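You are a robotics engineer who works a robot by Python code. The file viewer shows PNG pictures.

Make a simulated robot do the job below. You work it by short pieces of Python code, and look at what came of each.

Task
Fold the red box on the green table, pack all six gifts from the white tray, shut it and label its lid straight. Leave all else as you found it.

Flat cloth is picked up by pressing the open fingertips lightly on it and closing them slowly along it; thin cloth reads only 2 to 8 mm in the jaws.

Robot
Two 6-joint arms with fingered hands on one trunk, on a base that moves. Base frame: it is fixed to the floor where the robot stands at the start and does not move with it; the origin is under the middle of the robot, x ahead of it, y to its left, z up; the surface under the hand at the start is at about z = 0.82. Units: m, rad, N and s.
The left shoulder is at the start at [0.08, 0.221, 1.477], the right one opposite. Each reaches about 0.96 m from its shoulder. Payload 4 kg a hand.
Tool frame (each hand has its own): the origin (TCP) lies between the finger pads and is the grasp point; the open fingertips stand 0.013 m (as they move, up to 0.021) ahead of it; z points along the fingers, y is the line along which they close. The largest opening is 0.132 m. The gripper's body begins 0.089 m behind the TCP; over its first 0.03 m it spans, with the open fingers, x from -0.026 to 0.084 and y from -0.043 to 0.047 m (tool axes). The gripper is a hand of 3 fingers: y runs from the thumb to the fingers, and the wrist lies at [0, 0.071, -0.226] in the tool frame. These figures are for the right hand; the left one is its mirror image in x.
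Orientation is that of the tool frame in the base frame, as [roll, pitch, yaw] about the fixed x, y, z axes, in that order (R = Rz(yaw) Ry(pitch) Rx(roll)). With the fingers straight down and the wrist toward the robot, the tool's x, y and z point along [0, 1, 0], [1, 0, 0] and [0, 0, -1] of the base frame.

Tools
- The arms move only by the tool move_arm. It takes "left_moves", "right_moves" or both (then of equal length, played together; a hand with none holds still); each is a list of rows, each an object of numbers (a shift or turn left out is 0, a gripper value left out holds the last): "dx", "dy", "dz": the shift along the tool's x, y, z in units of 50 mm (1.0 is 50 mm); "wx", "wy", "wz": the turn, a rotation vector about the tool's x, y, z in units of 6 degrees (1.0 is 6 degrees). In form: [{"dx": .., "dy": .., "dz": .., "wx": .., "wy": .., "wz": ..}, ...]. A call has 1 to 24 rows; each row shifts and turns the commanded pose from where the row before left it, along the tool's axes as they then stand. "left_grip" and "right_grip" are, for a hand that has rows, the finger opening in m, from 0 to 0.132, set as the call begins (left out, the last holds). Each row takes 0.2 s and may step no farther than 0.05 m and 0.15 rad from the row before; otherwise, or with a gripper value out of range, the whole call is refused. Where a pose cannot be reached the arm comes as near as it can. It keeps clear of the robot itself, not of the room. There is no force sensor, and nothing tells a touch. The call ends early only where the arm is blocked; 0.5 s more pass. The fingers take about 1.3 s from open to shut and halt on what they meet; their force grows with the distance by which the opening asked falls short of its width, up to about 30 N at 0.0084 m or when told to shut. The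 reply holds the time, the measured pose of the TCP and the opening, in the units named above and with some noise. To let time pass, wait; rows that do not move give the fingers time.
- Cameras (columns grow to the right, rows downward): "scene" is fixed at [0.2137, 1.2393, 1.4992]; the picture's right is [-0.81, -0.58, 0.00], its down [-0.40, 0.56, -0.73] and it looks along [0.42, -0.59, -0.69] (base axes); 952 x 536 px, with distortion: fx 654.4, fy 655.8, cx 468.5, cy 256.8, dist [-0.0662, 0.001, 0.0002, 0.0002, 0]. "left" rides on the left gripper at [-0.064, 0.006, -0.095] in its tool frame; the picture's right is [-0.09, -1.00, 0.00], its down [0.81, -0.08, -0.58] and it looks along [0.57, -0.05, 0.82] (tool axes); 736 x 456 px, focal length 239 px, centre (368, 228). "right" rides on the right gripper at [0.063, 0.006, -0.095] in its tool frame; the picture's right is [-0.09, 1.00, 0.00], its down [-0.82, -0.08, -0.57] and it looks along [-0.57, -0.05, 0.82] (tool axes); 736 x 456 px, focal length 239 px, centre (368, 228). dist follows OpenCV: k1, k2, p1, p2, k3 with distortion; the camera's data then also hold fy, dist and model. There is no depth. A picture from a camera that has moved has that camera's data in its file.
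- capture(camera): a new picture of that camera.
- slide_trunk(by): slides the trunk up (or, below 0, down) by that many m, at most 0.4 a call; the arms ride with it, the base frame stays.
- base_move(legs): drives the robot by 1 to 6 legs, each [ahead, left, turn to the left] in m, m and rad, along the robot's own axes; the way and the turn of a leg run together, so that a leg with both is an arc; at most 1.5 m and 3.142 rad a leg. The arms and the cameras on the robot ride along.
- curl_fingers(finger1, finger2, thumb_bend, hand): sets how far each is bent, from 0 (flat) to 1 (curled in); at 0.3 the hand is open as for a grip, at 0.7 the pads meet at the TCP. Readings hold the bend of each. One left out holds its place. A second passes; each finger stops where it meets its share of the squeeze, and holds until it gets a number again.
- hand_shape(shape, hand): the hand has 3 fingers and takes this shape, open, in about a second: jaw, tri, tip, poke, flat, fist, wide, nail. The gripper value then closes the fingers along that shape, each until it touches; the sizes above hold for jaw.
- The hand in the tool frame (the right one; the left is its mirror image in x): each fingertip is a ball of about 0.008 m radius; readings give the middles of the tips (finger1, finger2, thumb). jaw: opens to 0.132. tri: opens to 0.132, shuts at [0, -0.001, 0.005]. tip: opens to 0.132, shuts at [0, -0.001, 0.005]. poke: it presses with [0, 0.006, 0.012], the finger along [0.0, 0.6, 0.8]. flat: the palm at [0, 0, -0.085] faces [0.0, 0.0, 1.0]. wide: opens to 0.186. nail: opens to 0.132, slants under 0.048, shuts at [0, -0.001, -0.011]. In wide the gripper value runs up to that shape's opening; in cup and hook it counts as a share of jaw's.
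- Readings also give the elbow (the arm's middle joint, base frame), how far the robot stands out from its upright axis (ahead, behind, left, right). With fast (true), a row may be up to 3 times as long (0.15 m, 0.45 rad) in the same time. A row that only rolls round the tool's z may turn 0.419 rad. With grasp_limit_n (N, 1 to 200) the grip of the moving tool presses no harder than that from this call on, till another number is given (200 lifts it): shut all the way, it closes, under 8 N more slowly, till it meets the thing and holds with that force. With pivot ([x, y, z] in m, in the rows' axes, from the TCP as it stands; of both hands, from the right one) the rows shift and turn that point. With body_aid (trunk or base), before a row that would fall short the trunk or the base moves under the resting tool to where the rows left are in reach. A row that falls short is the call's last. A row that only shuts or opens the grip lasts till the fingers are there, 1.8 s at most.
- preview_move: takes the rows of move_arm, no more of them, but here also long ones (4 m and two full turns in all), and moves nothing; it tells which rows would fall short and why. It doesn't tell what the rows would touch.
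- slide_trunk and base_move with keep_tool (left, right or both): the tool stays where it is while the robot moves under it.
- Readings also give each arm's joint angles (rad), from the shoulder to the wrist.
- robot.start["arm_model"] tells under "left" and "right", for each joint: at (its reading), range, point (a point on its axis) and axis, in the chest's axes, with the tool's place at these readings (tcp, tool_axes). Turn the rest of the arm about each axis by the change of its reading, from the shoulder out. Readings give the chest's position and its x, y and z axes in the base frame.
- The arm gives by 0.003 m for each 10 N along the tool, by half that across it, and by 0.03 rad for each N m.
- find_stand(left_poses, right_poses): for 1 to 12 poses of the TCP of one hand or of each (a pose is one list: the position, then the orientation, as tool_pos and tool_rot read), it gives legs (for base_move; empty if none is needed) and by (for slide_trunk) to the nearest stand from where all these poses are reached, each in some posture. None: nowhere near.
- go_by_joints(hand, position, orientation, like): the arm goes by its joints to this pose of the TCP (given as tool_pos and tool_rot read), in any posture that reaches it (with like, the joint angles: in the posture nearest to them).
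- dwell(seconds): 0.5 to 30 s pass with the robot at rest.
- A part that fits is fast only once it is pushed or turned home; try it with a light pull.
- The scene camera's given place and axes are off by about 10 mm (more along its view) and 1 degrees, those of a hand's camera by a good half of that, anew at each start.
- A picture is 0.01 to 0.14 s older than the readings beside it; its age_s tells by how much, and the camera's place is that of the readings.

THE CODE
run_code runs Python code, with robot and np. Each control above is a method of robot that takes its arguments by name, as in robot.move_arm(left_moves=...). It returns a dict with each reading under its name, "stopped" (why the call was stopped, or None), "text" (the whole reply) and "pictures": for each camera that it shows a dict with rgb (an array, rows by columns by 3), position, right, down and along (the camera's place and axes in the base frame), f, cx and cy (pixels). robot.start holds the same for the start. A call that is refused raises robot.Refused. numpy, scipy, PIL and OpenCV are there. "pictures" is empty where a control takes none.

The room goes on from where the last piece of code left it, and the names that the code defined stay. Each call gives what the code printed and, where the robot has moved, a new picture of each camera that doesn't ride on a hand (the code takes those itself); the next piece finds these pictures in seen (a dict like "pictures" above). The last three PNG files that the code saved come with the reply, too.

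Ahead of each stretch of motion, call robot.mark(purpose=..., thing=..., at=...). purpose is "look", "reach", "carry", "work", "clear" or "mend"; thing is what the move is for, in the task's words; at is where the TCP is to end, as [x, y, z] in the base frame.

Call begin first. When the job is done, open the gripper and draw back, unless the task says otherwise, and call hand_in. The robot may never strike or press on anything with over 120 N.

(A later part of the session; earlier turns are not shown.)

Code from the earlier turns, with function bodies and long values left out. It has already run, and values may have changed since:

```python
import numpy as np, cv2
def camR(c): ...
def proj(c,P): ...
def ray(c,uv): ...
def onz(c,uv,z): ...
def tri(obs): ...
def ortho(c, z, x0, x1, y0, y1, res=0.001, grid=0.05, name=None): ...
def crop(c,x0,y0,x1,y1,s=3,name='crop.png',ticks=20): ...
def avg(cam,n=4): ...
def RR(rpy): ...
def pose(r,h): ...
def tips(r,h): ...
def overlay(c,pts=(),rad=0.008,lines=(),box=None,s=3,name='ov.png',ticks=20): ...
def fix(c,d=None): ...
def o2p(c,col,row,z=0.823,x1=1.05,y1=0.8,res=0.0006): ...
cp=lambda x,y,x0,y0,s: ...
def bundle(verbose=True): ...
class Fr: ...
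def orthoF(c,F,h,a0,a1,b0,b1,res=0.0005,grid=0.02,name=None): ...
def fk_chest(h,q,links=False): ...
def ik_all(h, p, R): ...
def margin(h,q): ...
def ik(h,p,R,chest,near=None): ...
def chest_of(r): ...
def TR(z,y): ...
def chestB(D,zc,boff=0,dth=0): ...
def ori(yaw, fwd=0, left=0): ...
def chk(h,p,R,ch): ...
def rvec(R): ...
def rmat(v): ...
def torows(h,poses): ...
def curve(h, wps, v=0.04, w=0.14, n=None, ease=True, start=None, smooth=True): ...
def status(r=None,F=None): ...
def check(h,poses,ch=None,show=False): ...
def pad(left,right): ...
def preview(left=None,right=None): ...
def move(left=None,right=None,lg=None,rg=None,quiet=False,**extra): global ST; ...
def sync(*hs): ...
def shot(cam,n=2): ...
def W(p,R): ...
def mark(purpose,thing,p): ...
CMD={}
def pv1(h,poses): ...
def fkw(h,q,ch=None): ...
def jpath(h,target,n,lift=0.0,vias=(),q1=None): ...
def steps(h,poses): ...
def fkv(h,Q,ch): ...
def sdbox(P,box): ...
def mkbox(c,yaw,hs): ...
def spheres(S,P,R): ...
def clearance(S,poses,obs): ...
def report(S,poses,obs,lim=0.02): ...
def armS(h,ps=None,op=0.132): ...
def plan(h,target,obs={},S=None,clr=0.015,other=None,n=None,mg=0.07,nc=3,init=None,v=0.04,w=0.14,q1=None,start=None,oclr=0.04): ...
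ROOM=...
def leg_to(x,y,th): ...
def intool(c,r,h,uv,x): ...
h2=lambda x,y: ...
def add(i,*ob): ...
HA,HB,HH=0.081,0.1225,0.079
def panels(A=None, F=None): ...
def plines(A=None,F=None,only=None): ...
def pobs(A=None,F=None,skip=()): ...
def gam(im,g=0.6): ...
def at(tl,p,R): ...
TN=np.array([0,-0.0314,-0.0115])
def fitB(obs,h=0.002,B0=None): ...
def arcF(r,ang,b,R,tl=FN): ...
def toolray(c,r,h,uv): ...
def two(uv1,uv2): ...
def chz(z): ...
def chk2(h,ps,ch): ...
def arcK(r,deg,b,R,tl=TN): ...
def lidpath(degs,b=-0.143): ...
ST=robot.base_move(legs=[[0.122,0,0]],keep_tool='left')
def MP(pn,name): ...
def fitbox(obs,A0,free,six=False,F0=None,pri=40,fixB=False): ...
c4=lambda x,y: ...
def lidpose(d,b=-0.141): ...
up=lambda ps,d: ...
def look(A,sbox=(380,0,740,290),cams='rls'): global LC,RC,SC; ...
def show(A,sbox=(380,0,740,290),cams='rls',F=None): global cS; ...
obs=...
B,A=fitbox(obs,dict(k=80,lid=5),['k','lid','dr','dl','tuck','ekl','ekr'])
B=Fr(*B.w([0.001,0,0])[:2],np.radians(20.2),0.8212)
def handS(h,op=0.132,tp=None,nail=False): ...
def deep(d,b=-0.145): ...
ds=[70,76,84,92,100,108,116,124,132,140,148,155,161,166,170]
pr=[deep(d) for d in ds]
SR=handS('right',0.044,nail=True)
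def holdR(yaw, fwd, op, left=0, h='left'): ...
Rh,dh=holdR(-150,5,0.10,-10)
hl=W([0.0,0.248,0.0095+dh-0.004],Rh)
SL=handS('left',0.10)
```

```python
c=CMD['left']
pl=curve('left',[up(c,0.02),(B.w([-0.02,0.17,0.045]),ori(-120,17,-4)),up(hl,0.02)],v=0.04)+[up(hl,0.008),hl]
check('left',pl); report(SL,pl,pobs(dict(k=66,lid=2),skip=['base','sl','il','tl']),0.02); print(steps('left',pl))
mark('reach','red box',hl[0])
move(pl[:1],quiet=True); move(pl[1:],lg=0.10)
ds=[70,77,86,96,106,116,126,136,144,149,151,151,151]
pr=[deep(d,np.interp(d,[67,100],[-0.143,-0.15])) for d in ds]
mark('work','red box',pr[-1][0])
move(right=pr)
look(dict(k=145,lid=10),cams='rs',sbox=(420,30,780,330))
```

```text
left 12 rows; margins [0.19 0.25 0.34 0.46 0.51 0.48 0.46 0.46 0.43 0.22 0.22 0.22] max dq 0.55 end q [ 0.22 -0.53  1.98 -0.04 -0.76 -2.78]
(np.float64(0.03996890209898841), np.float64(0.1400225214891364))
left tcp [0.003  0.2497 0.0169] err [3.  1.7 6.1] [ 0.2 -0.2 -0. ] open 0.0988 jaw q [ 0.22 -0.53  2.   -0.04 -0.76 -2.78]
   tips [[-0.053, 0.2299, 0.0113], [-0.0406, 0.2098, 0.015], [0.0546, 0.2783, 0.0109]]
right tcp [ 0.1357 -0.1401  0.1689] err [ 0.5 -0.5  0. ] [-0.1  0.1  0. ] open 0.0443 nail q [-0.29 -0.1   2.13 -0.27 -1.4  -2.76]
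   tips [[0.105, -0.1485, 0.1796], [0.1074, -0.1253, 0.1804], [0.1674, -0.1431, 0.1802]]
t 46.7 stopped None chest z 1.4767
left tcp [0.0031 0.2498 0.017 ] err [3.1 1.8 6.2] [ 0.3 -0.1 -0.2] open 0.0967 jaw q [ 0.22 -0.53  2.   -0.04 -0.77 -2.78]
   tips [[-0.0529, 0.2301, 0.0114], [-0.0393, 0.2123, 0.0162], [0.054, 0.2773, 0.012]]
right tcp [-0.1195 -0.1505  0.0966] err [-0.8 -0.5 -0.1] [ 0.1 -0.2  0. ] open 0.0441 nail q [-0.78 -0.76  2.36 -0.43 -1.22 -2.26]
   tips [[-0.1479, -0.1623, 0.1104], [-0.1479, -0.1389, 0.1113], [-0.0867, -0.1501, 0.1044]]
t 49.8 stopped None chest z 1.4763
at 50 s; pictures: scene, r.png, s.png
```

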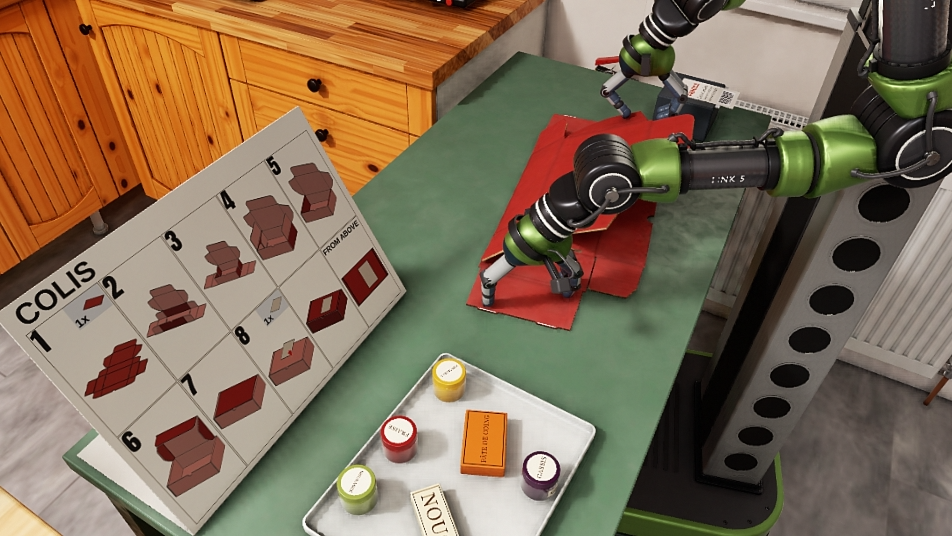

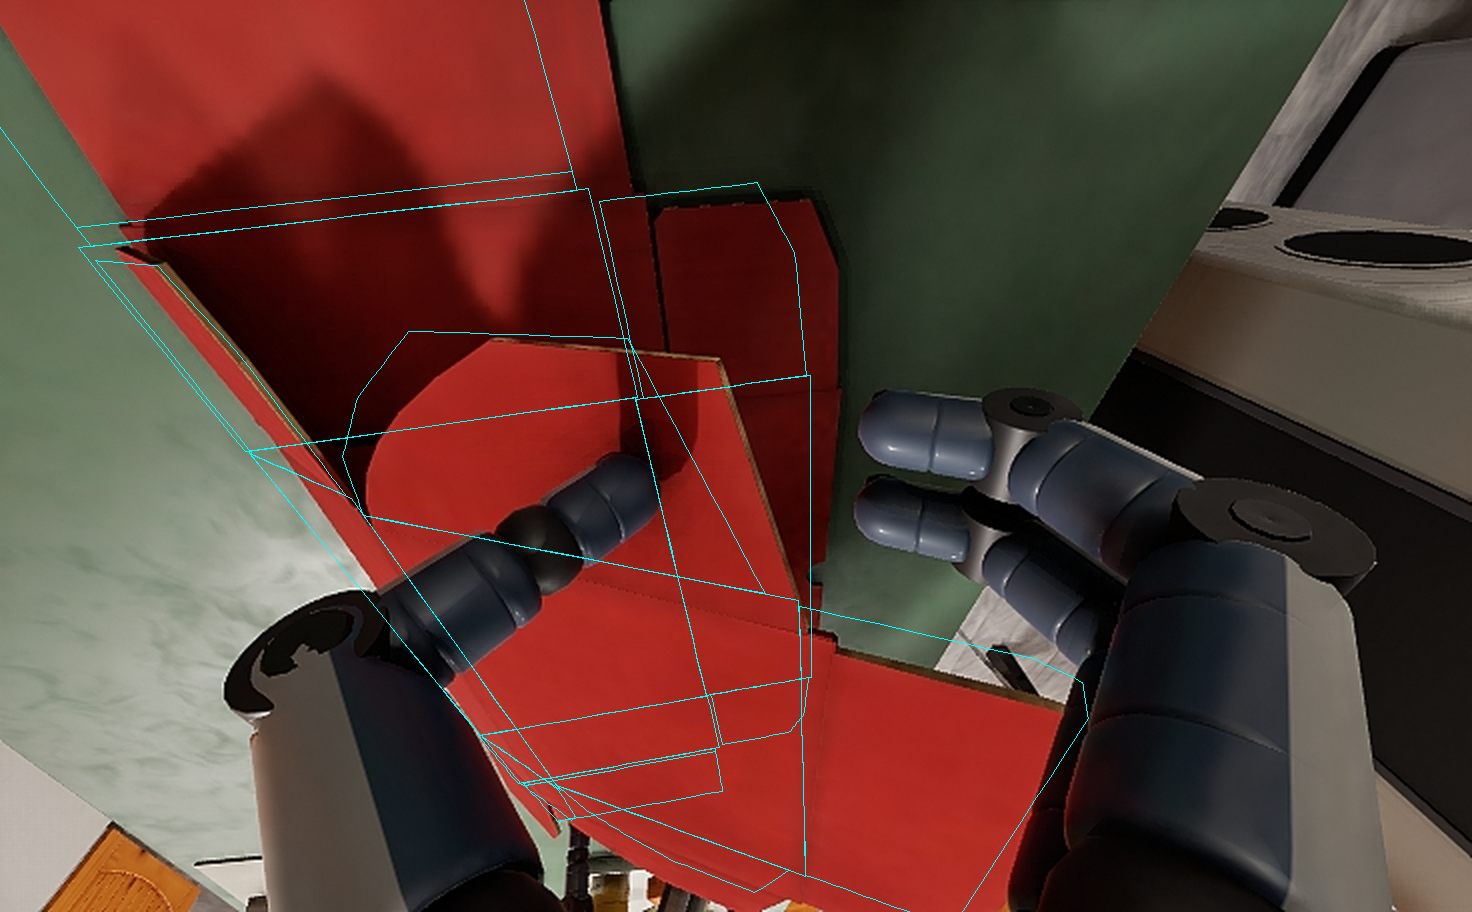

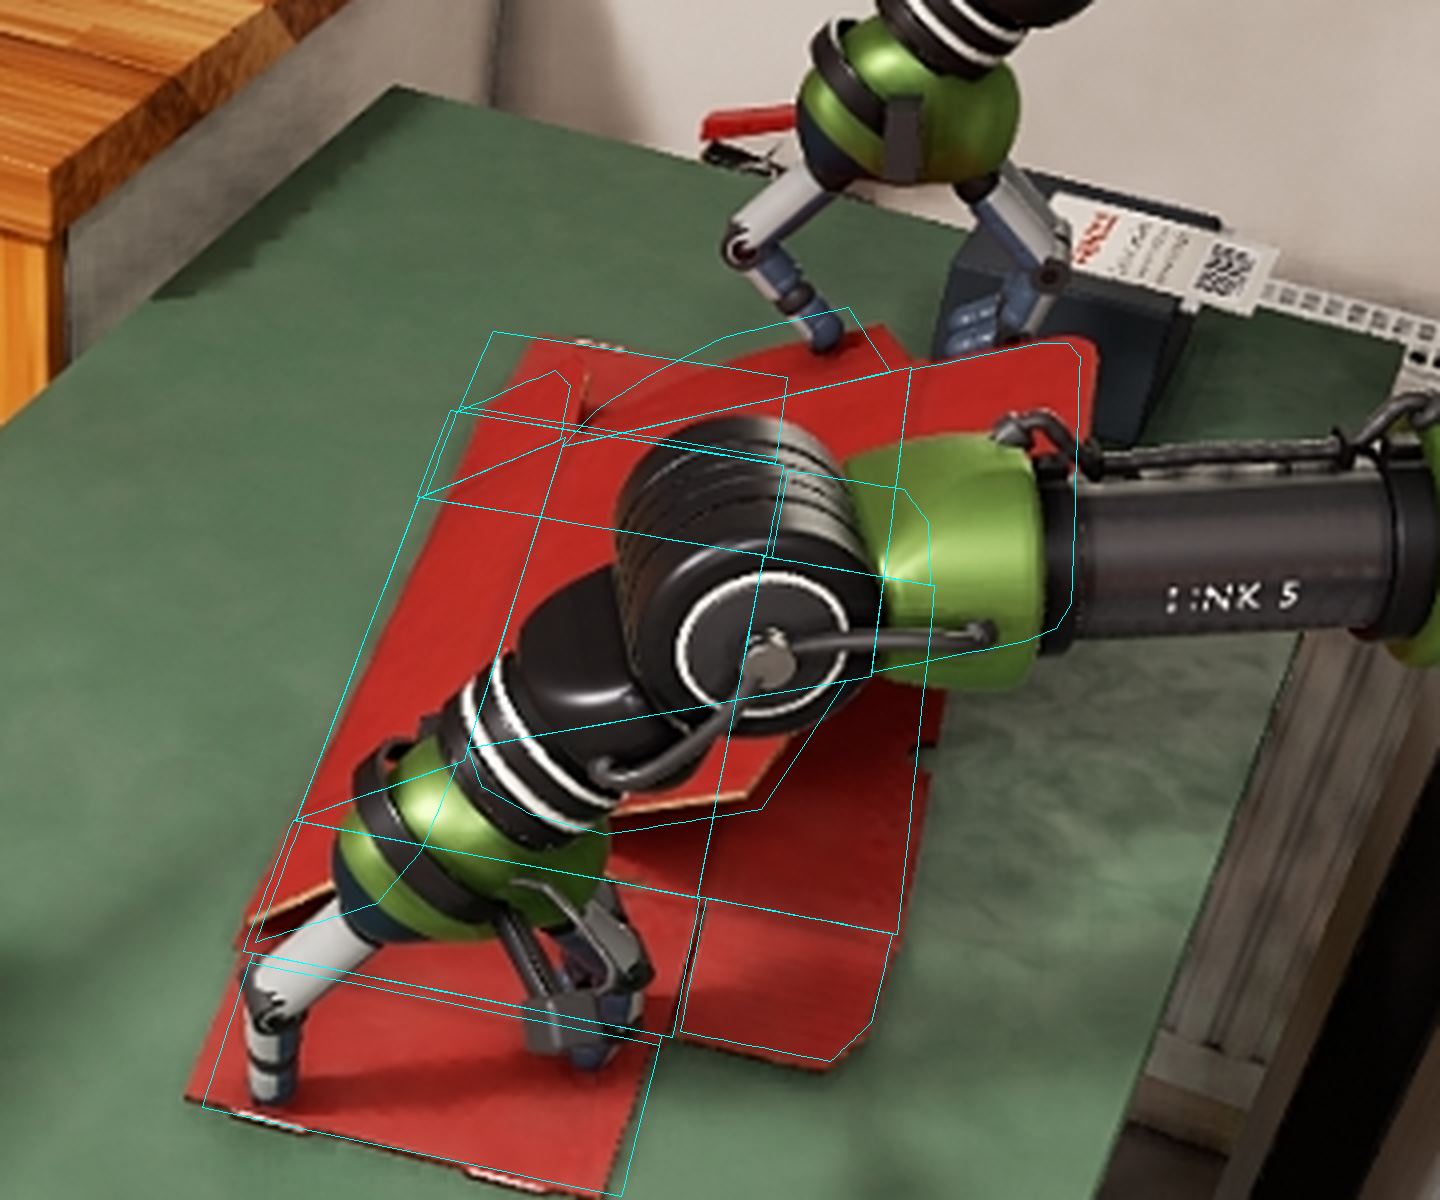

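```python
obs=[(RC,h2(119,226),('sr',2)),(RC,h2(648,194),('sr',1)),(RC,h2(810,199),('efr',2)),(RC,h2(838,266),('efr',3)),(RC,h2(841,388),('front',2)),(RC,h2(722,361),('dr',4)),(RC,h2(495,341),('dr',3)),(RC,h2(834,637),('lid',1)),(RC,h2(164,263),('ekr',2)),
 (SC,cS(183,1097),('il',1)),(SC,cS(540,337),('ir',2)),(SC,cS(828,1069),('efl',2)),(SC,cS(750,793),('dl',4)),(SC,cS(883,325),('dr',4)),(SC,cS(903,944),('front',1))]
B,A=fitbox(obs,dict(k=145,lid=10),['k','lid','dr'])
fr=panels(A)['dr'][1]; print('thumb on flap',fr[1].T@(tips(ST,'right')[2]-fr[0]))
```

```text
Fr(0.5903,0.4063,17.34 deg) h,roll,pitch 0.0 [-0. -0.] {'k': 133.1, 'lid': 23.3, 'dr': 15.9}
  res [5.5 1.3 0.1 1.5 1.  8.3 4.4 2.6 2.8 2.3 0.7 1.  3.  3.3 1.2]
thumb on flap [ 0.038   0.107  -0.0135]
at 50 s; pictures: none, as the robot has not moved
```

```python
print(B.l(CMD['right'][0]+CMD['right'][1]@TN))
def deep2(d,b=-0.148,r=0.192):
    tilt=np.interp(d,[65,90,115,140,170],[-2,8,6,-4,-14]); yaw=np.interp(d,[70,110],[176,182]); a=np.radians(d)
    return at(TN,[HA+r*np.cos(a)+0.010*np.sin(a),b,0.001+r*np.sin(a)-0.010*np.cos(a)],ori(yaw,tilt))
pr=[deep2(d,r=np.interp(d,[100,148],[0.194,0.188])) for d in [146,138,128,118,108,99,92,88]]
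check('right',pr)
mark('clear','red box',pr[-1][0]); move(right=pr)
look(dict(k=86,lid=5),cams='rs')
```

```text
[-0.0693 -0.1536  0.1039]
right 8 rows; margins [0.18 0.13 0.09 0.08 0.08 0.11 0.15 0.17] max dq 0.12 end q [-0.41 -0.42  2.39 -0.39 -1.24 -2.65]
left tcp [-0.0005  0.25    0.0172] err [2.7 1.8 6.4] [ 0.3 -0.4  0. ] open 0.0993 jaw q [ 0.22 -0.54  2.   -0.04 -0.76 -2.78]
   tips [[-0.0554, 0.2274, 0.0113], [-0.0416, 0.2088, 0.016], [0.0494, 0.2805, 0.0105]]
right tcp [ 0.0677 -0.1485  0.1784] err [-0.3 -1.2 -0.8] [0.  0.1 0. ] open 0.044 nail q [-0.4  -0.43  2.39 -0.39 -1.23 -2.65]
   tips [[0.0366, -0.1596, 0.1846], [0.0369, -0.1362, 0.1855], [0.0975, -0.1488, 0.1942]]
t 52.6 stopped None chest z 1.4763
at 53 s; pictures: scene, r.png, s.png
```

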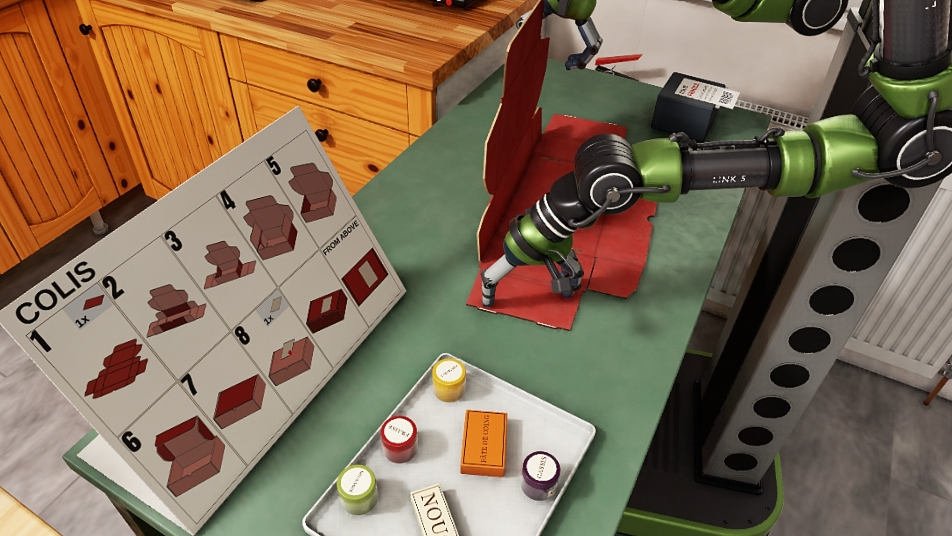

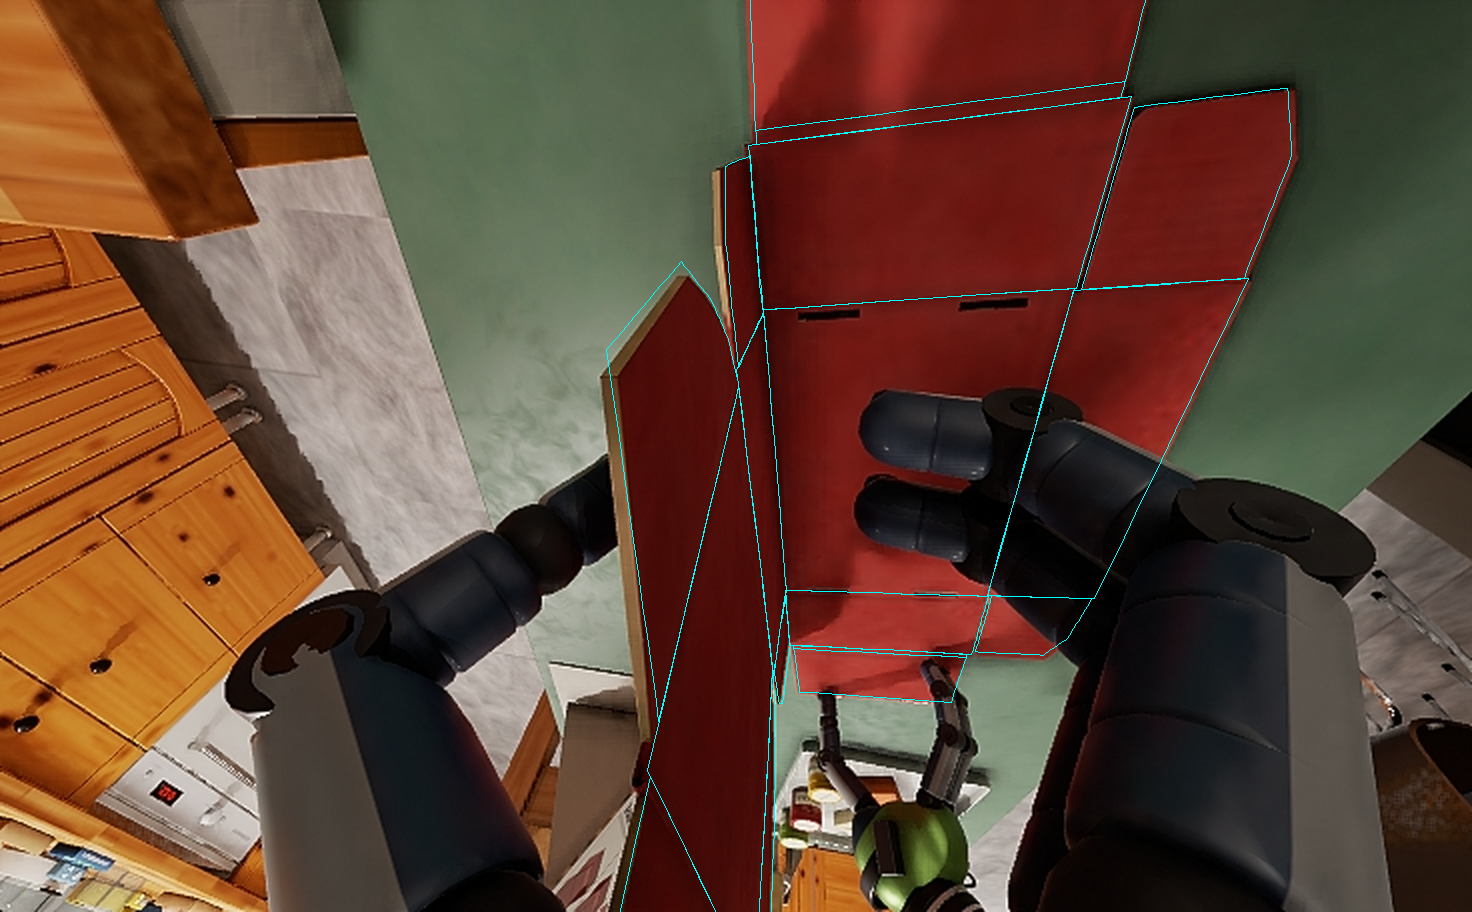

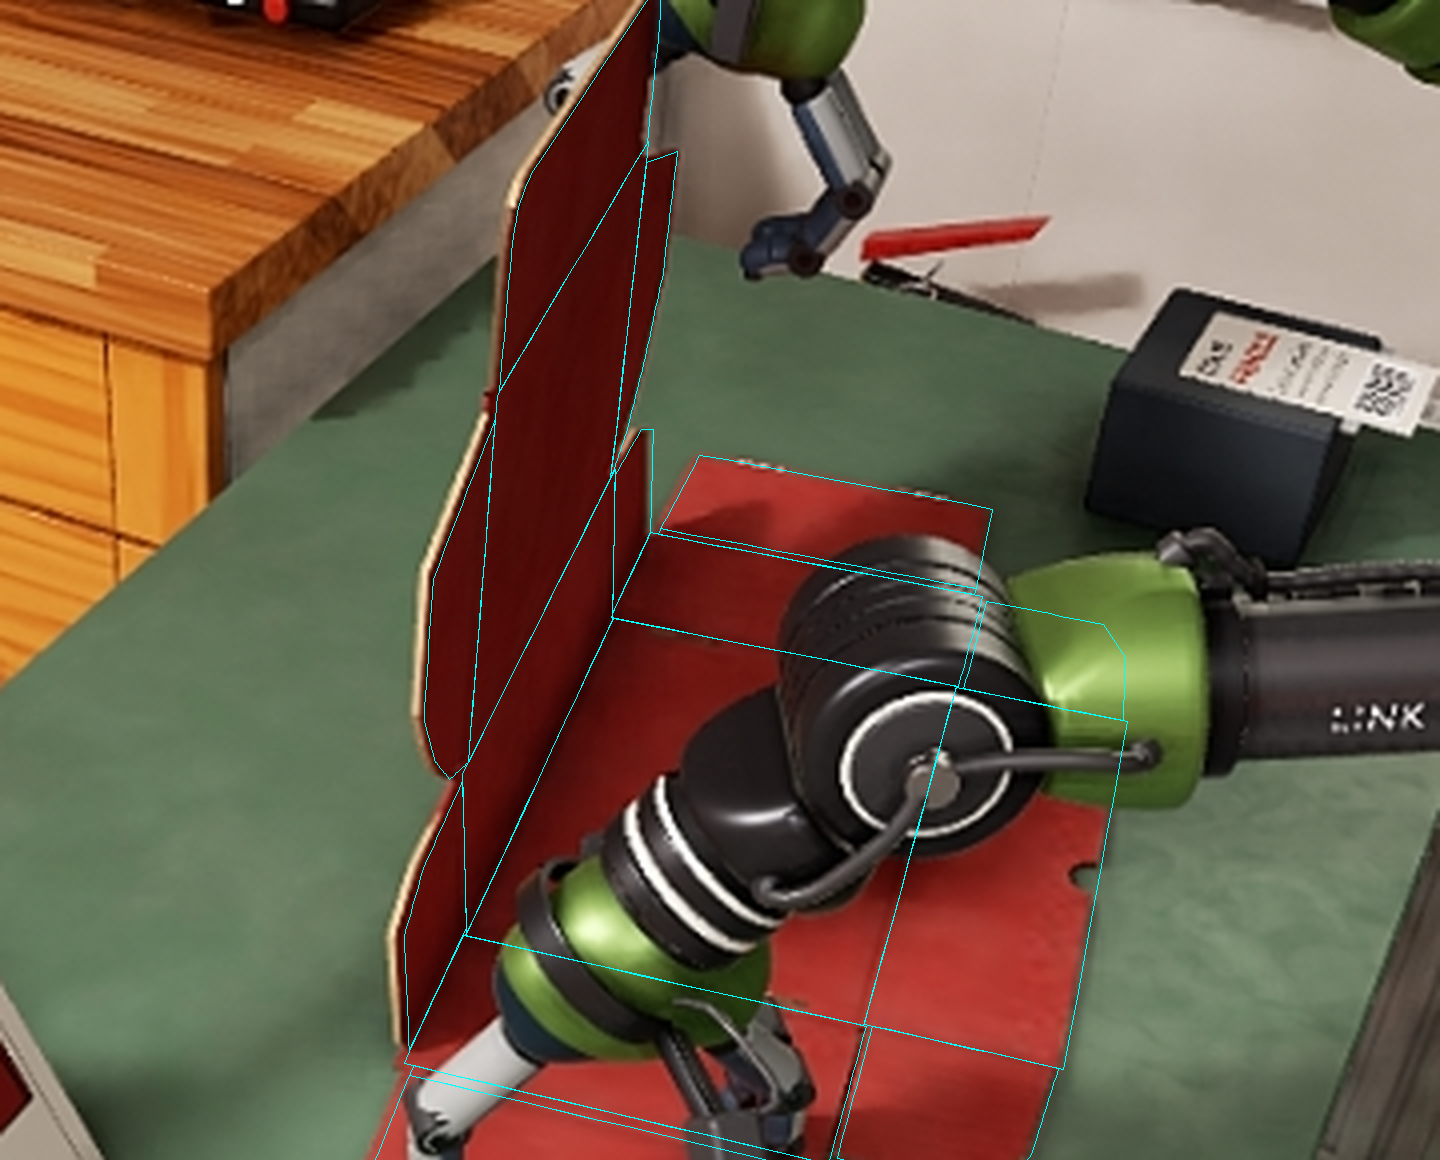

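```python
pr=[deep2(d,r=0.196) for d in [85,80,76,74]]
move(right=pr)
look(dict(k=74,lid=3),cams='rs')
```

```text
left tcp [-0.0003  0.2501  0.0172] err [2.8 1.9 6.4] [ 0.3 -0.4  0. ] open 0.0993 jaw q [ 0.22 -0.54  2.   -0.04 -0.76 -2.78]
   tips [[-0.0552, 0.2275, 0.0113], [-0.0414, 0.2088, 0.016], [0.0495, 0.2805, 0.0105]]
right tcp [ 0.1144 -0.145   0.1754] err [0.8 1.1 1.1] [-0.1  0.3  0.4] open 0.044 nail q [-0.3  -0.24  2.26 -0.29 -1.36 -2.74]
   tips [[0.0837, -0.1552, 0.1847], [0.0848, -0.1318, 0.1856], [0.1456, -0.1463, 0.1881]]
t 53.8 stopped None chest z 1.4763
at 54 s; pictures: scene, r.png, s.png
```

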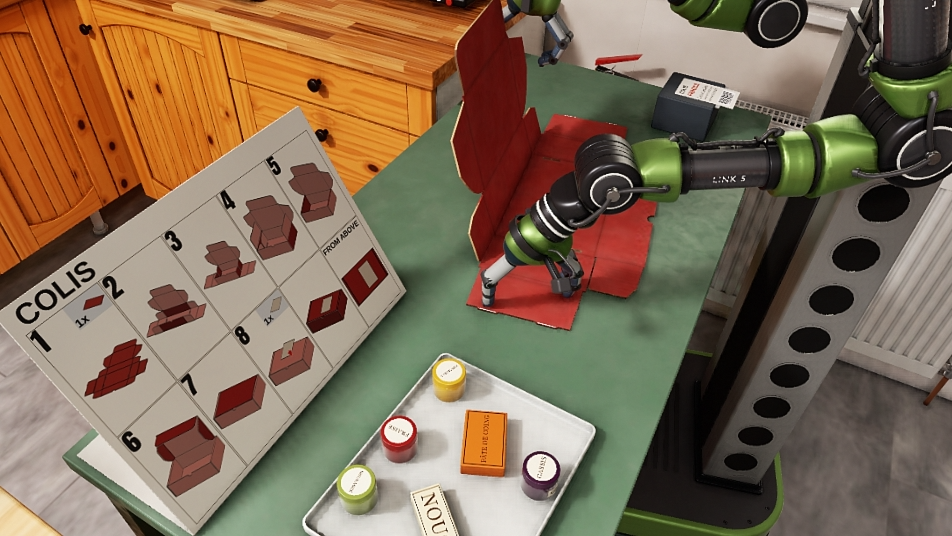

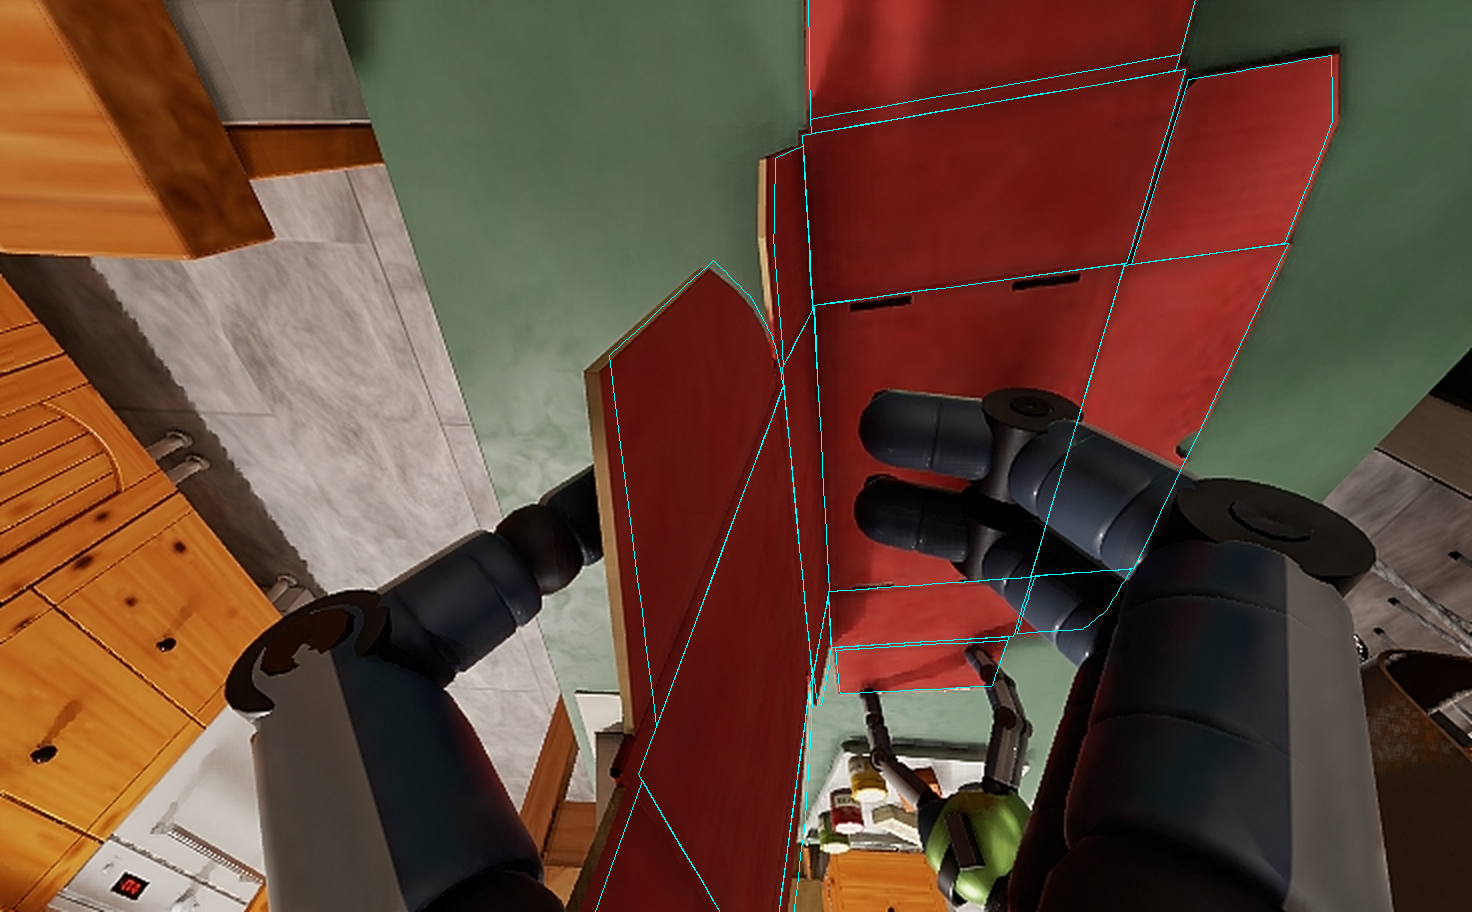

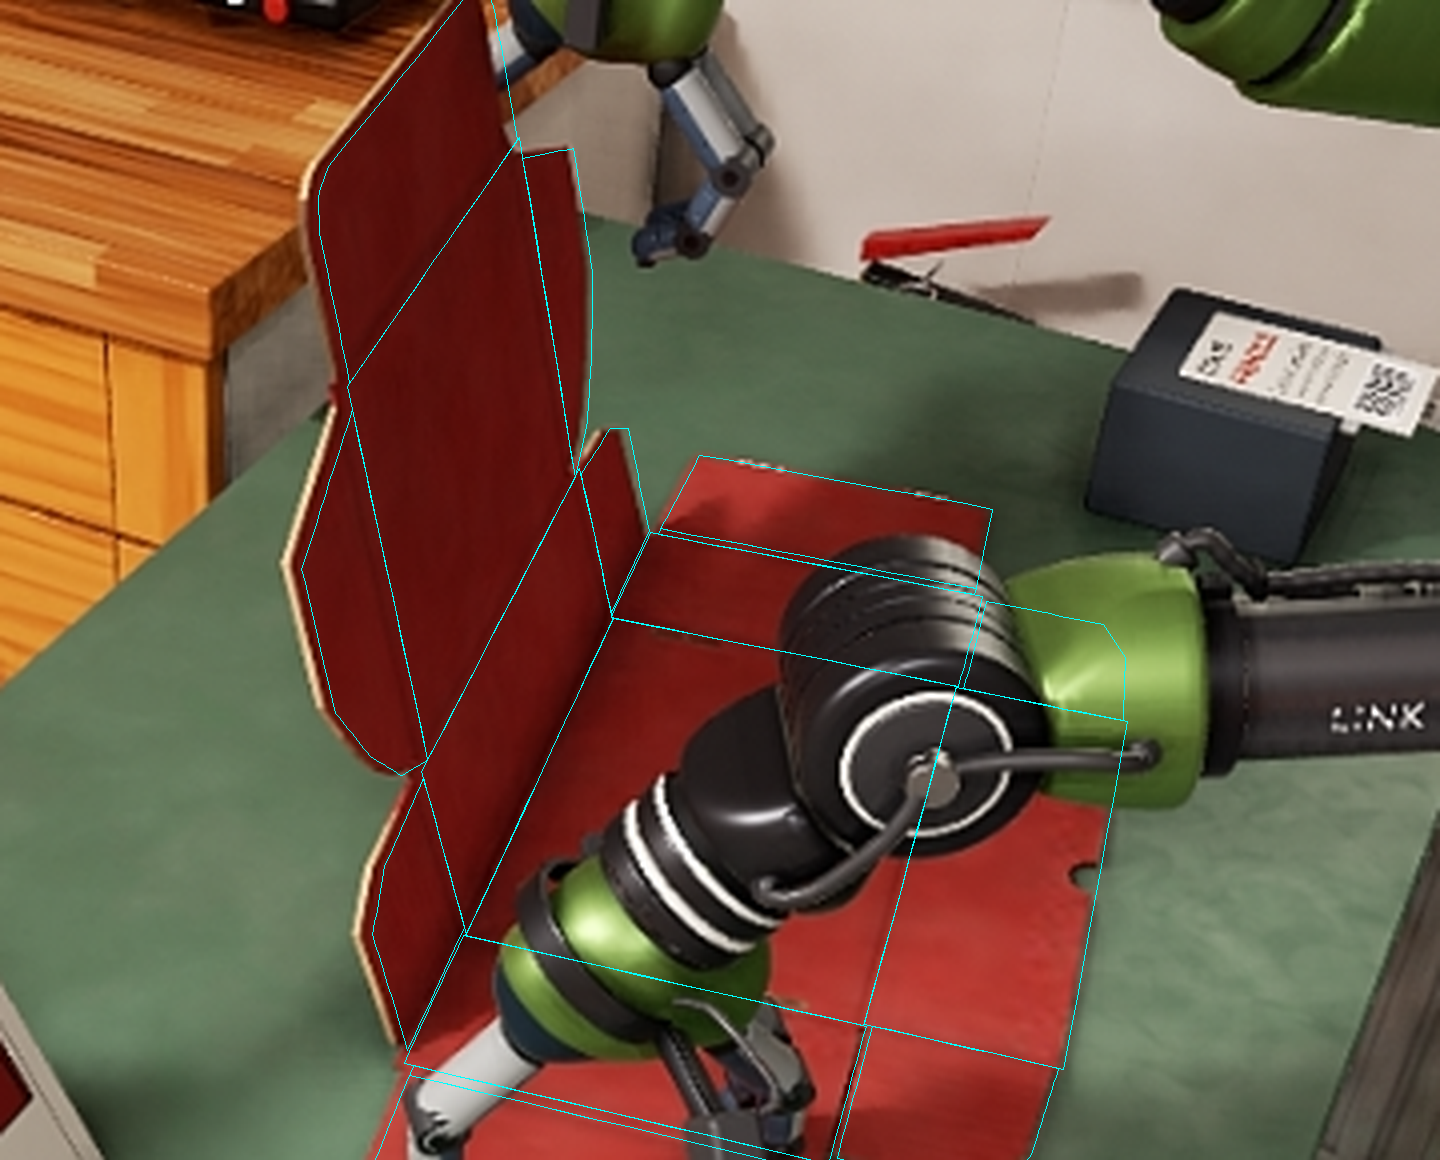

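```python
def deep3(d,b=-0.146,r=0.197):
    tilt=np.interp(d,[15,40,65,90],[-18,-12,-2,8]); a=np.radians(d); yaw=np.interp(d,[30,70],[172,176])
    return at(TN,[HA+r*np.cos(a)+0.010*np.sin(a),b,0.001+r*np.sin(a)-0.010*np.cos(a)],ori(yaw,tilt))
pr=[deep3(d) for d in [71,66,60,54,49,46]]
check('right',pr); mark('clear','red box',pr[-1][0])
move(right=pr)
look(dict(k=48,lid=0),cams='rs',sbox=(340,0,700,290))
```

```text
right 6 rows; margins [0.26 0.24 0.23 0.23 0.22 0.22] max dq 0.09 end q [-0.2   0.06  1.87 -0.21 -1.44 -2.78]
left tcp [-0.0001  0.2502  0.0172] err [3.1 2.  6.4] [ 0.4 -0.4  0. ] open 0.0993 jaw q [ 0.22 -0.54  2.   -0.04 -0.76 -2.78]
   tips [[-0.055, 0.2276, 0.0113], [-0.0412, 0.209, 0.016], [0.0497, 0.2807, 0.0105]]
right tcp [ 0.1927 -0.1405  0.1314] err [0.4 2.  1.8] [ 0.4  0.  -0. ] open 0.044 nail q [-0.2   0.05  1.87 -0.21 -1.43 -2.78]
   tips [[0.1638, -0.1489, 0.1464], [0.1664, -0.1257, 0.147], [0.2256, -0.1436, 0.138]]
t 55.4 stopped None chest z 1.477
at 55 s; pictures: scene, r.png, s.png
```

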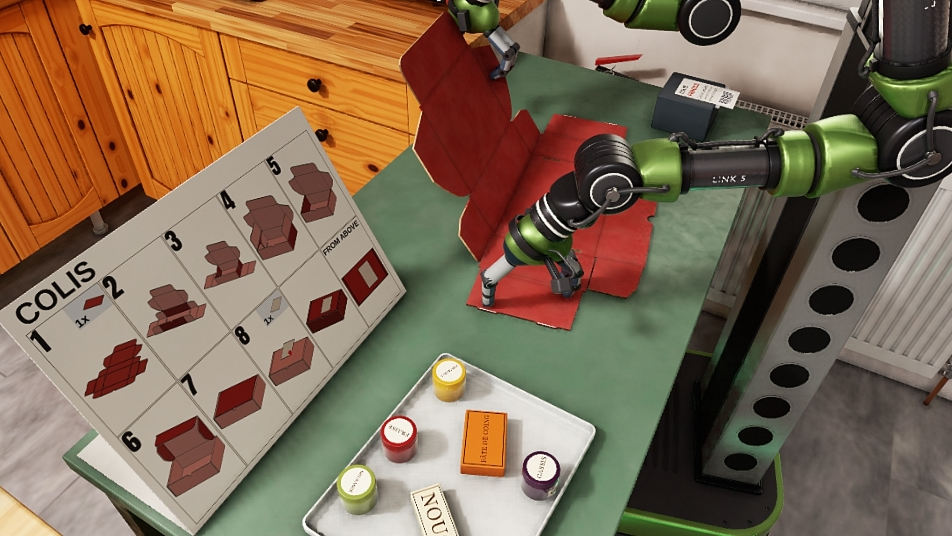

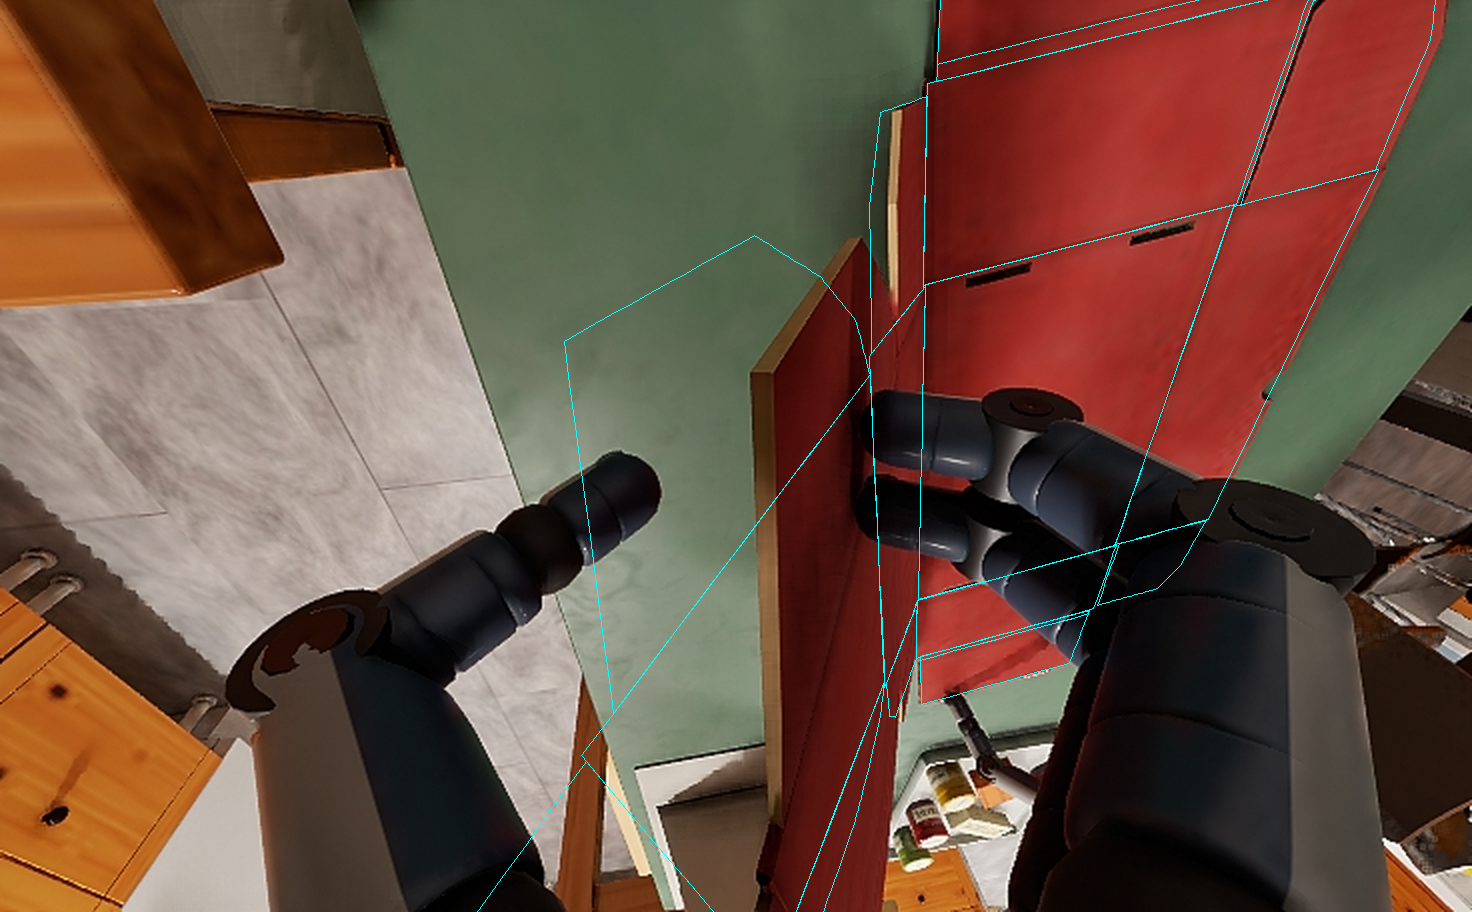

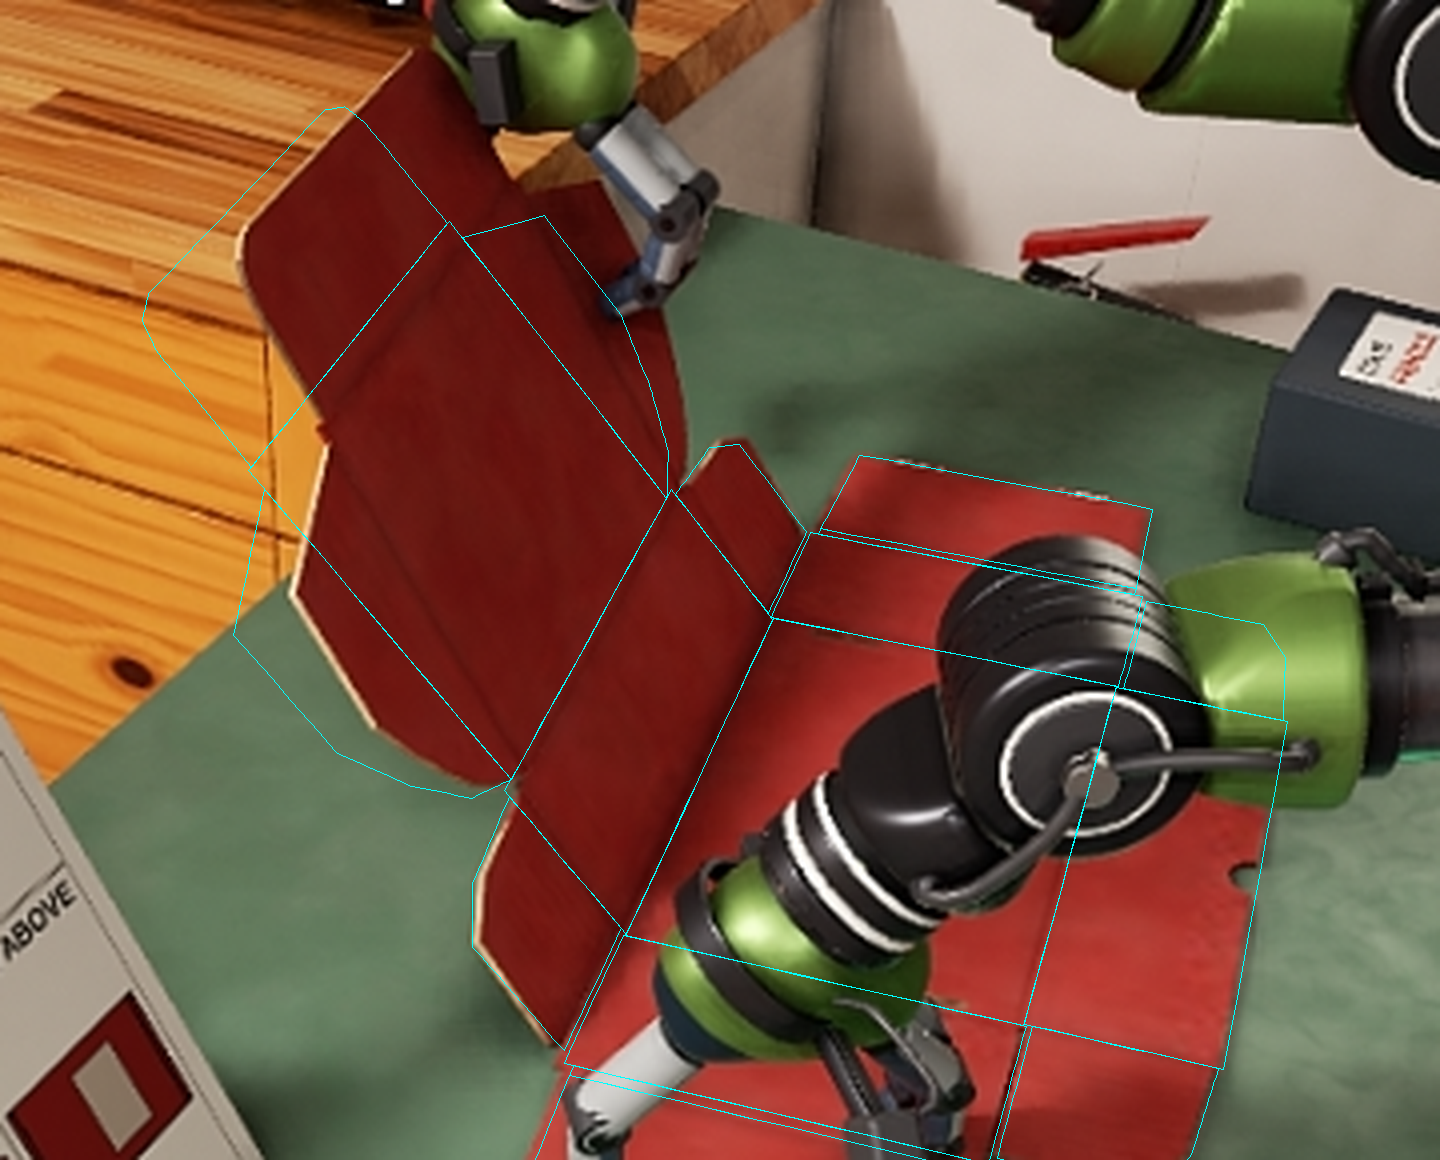

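```python
p,R=CMD['right']; Rl=B.R.T@R; p0=B.l(p)
pr=curve('right',[W(p0+[-0.022,-0.012,0.016],Rl),W(p0+[-0.04,-0.06,0.02],ori(174,-4)),W([0.09,-0.23,0.13],ori(172,0))],v=0.03)
check('right',pr); report(SR,pr,{**ROOM,**pobs(dict(k=62,lid=4))},0.01)
mark('clear','red box',pr[-1][0]); move(right=pr)
look(dict(k=62,lid=4),cams='rs',sbox=(340,0,700,290))
```

```text
right 7 rows; margins [0.22 0.18 0.13 0.09 0.08 0.09 0.1 ] max dq 0.09 end q [-0.02 -0.37  2.24 -0.16 -1.2  -2.9 ]
   near lid 0.0086 row 0 sphere 20
   near tuck -0.0068 row 0 sphere 33
   near dr -0.0079 row 0 sphere 10
left tcp [-0.0003  0.2501  0.0172] err [2.8 1.9 6.4] [ 0.3 -0.4  0. ] open 0.0994 jaw q [ 0.22 -0.53  2.   -0.04 -0.76 -2.78]
   tips [[-0.0552, 0.2275, 0.0113], [-0.0414, 0.2088, 0.016], [0.0495, 0.2805, 0.0105]]
right tcp [ 0.0908 -0.2284  0.1306] err [0.8 1.6 0.6] [-0.  -0.1  0.1] open 0.0439 nail q [-0.02 -0.38  2.24 -0.16 -1.19 -2.9 ]
   tips [[0.0595, -0.2359, 0.1405], [0.0626, -0.2127, 0.1414], [0.122, -0.2323, 0.1427]]
t 57.3 stopped None chest z 1.4772
at 57 s; pictures: scene, r.png, s.png
```

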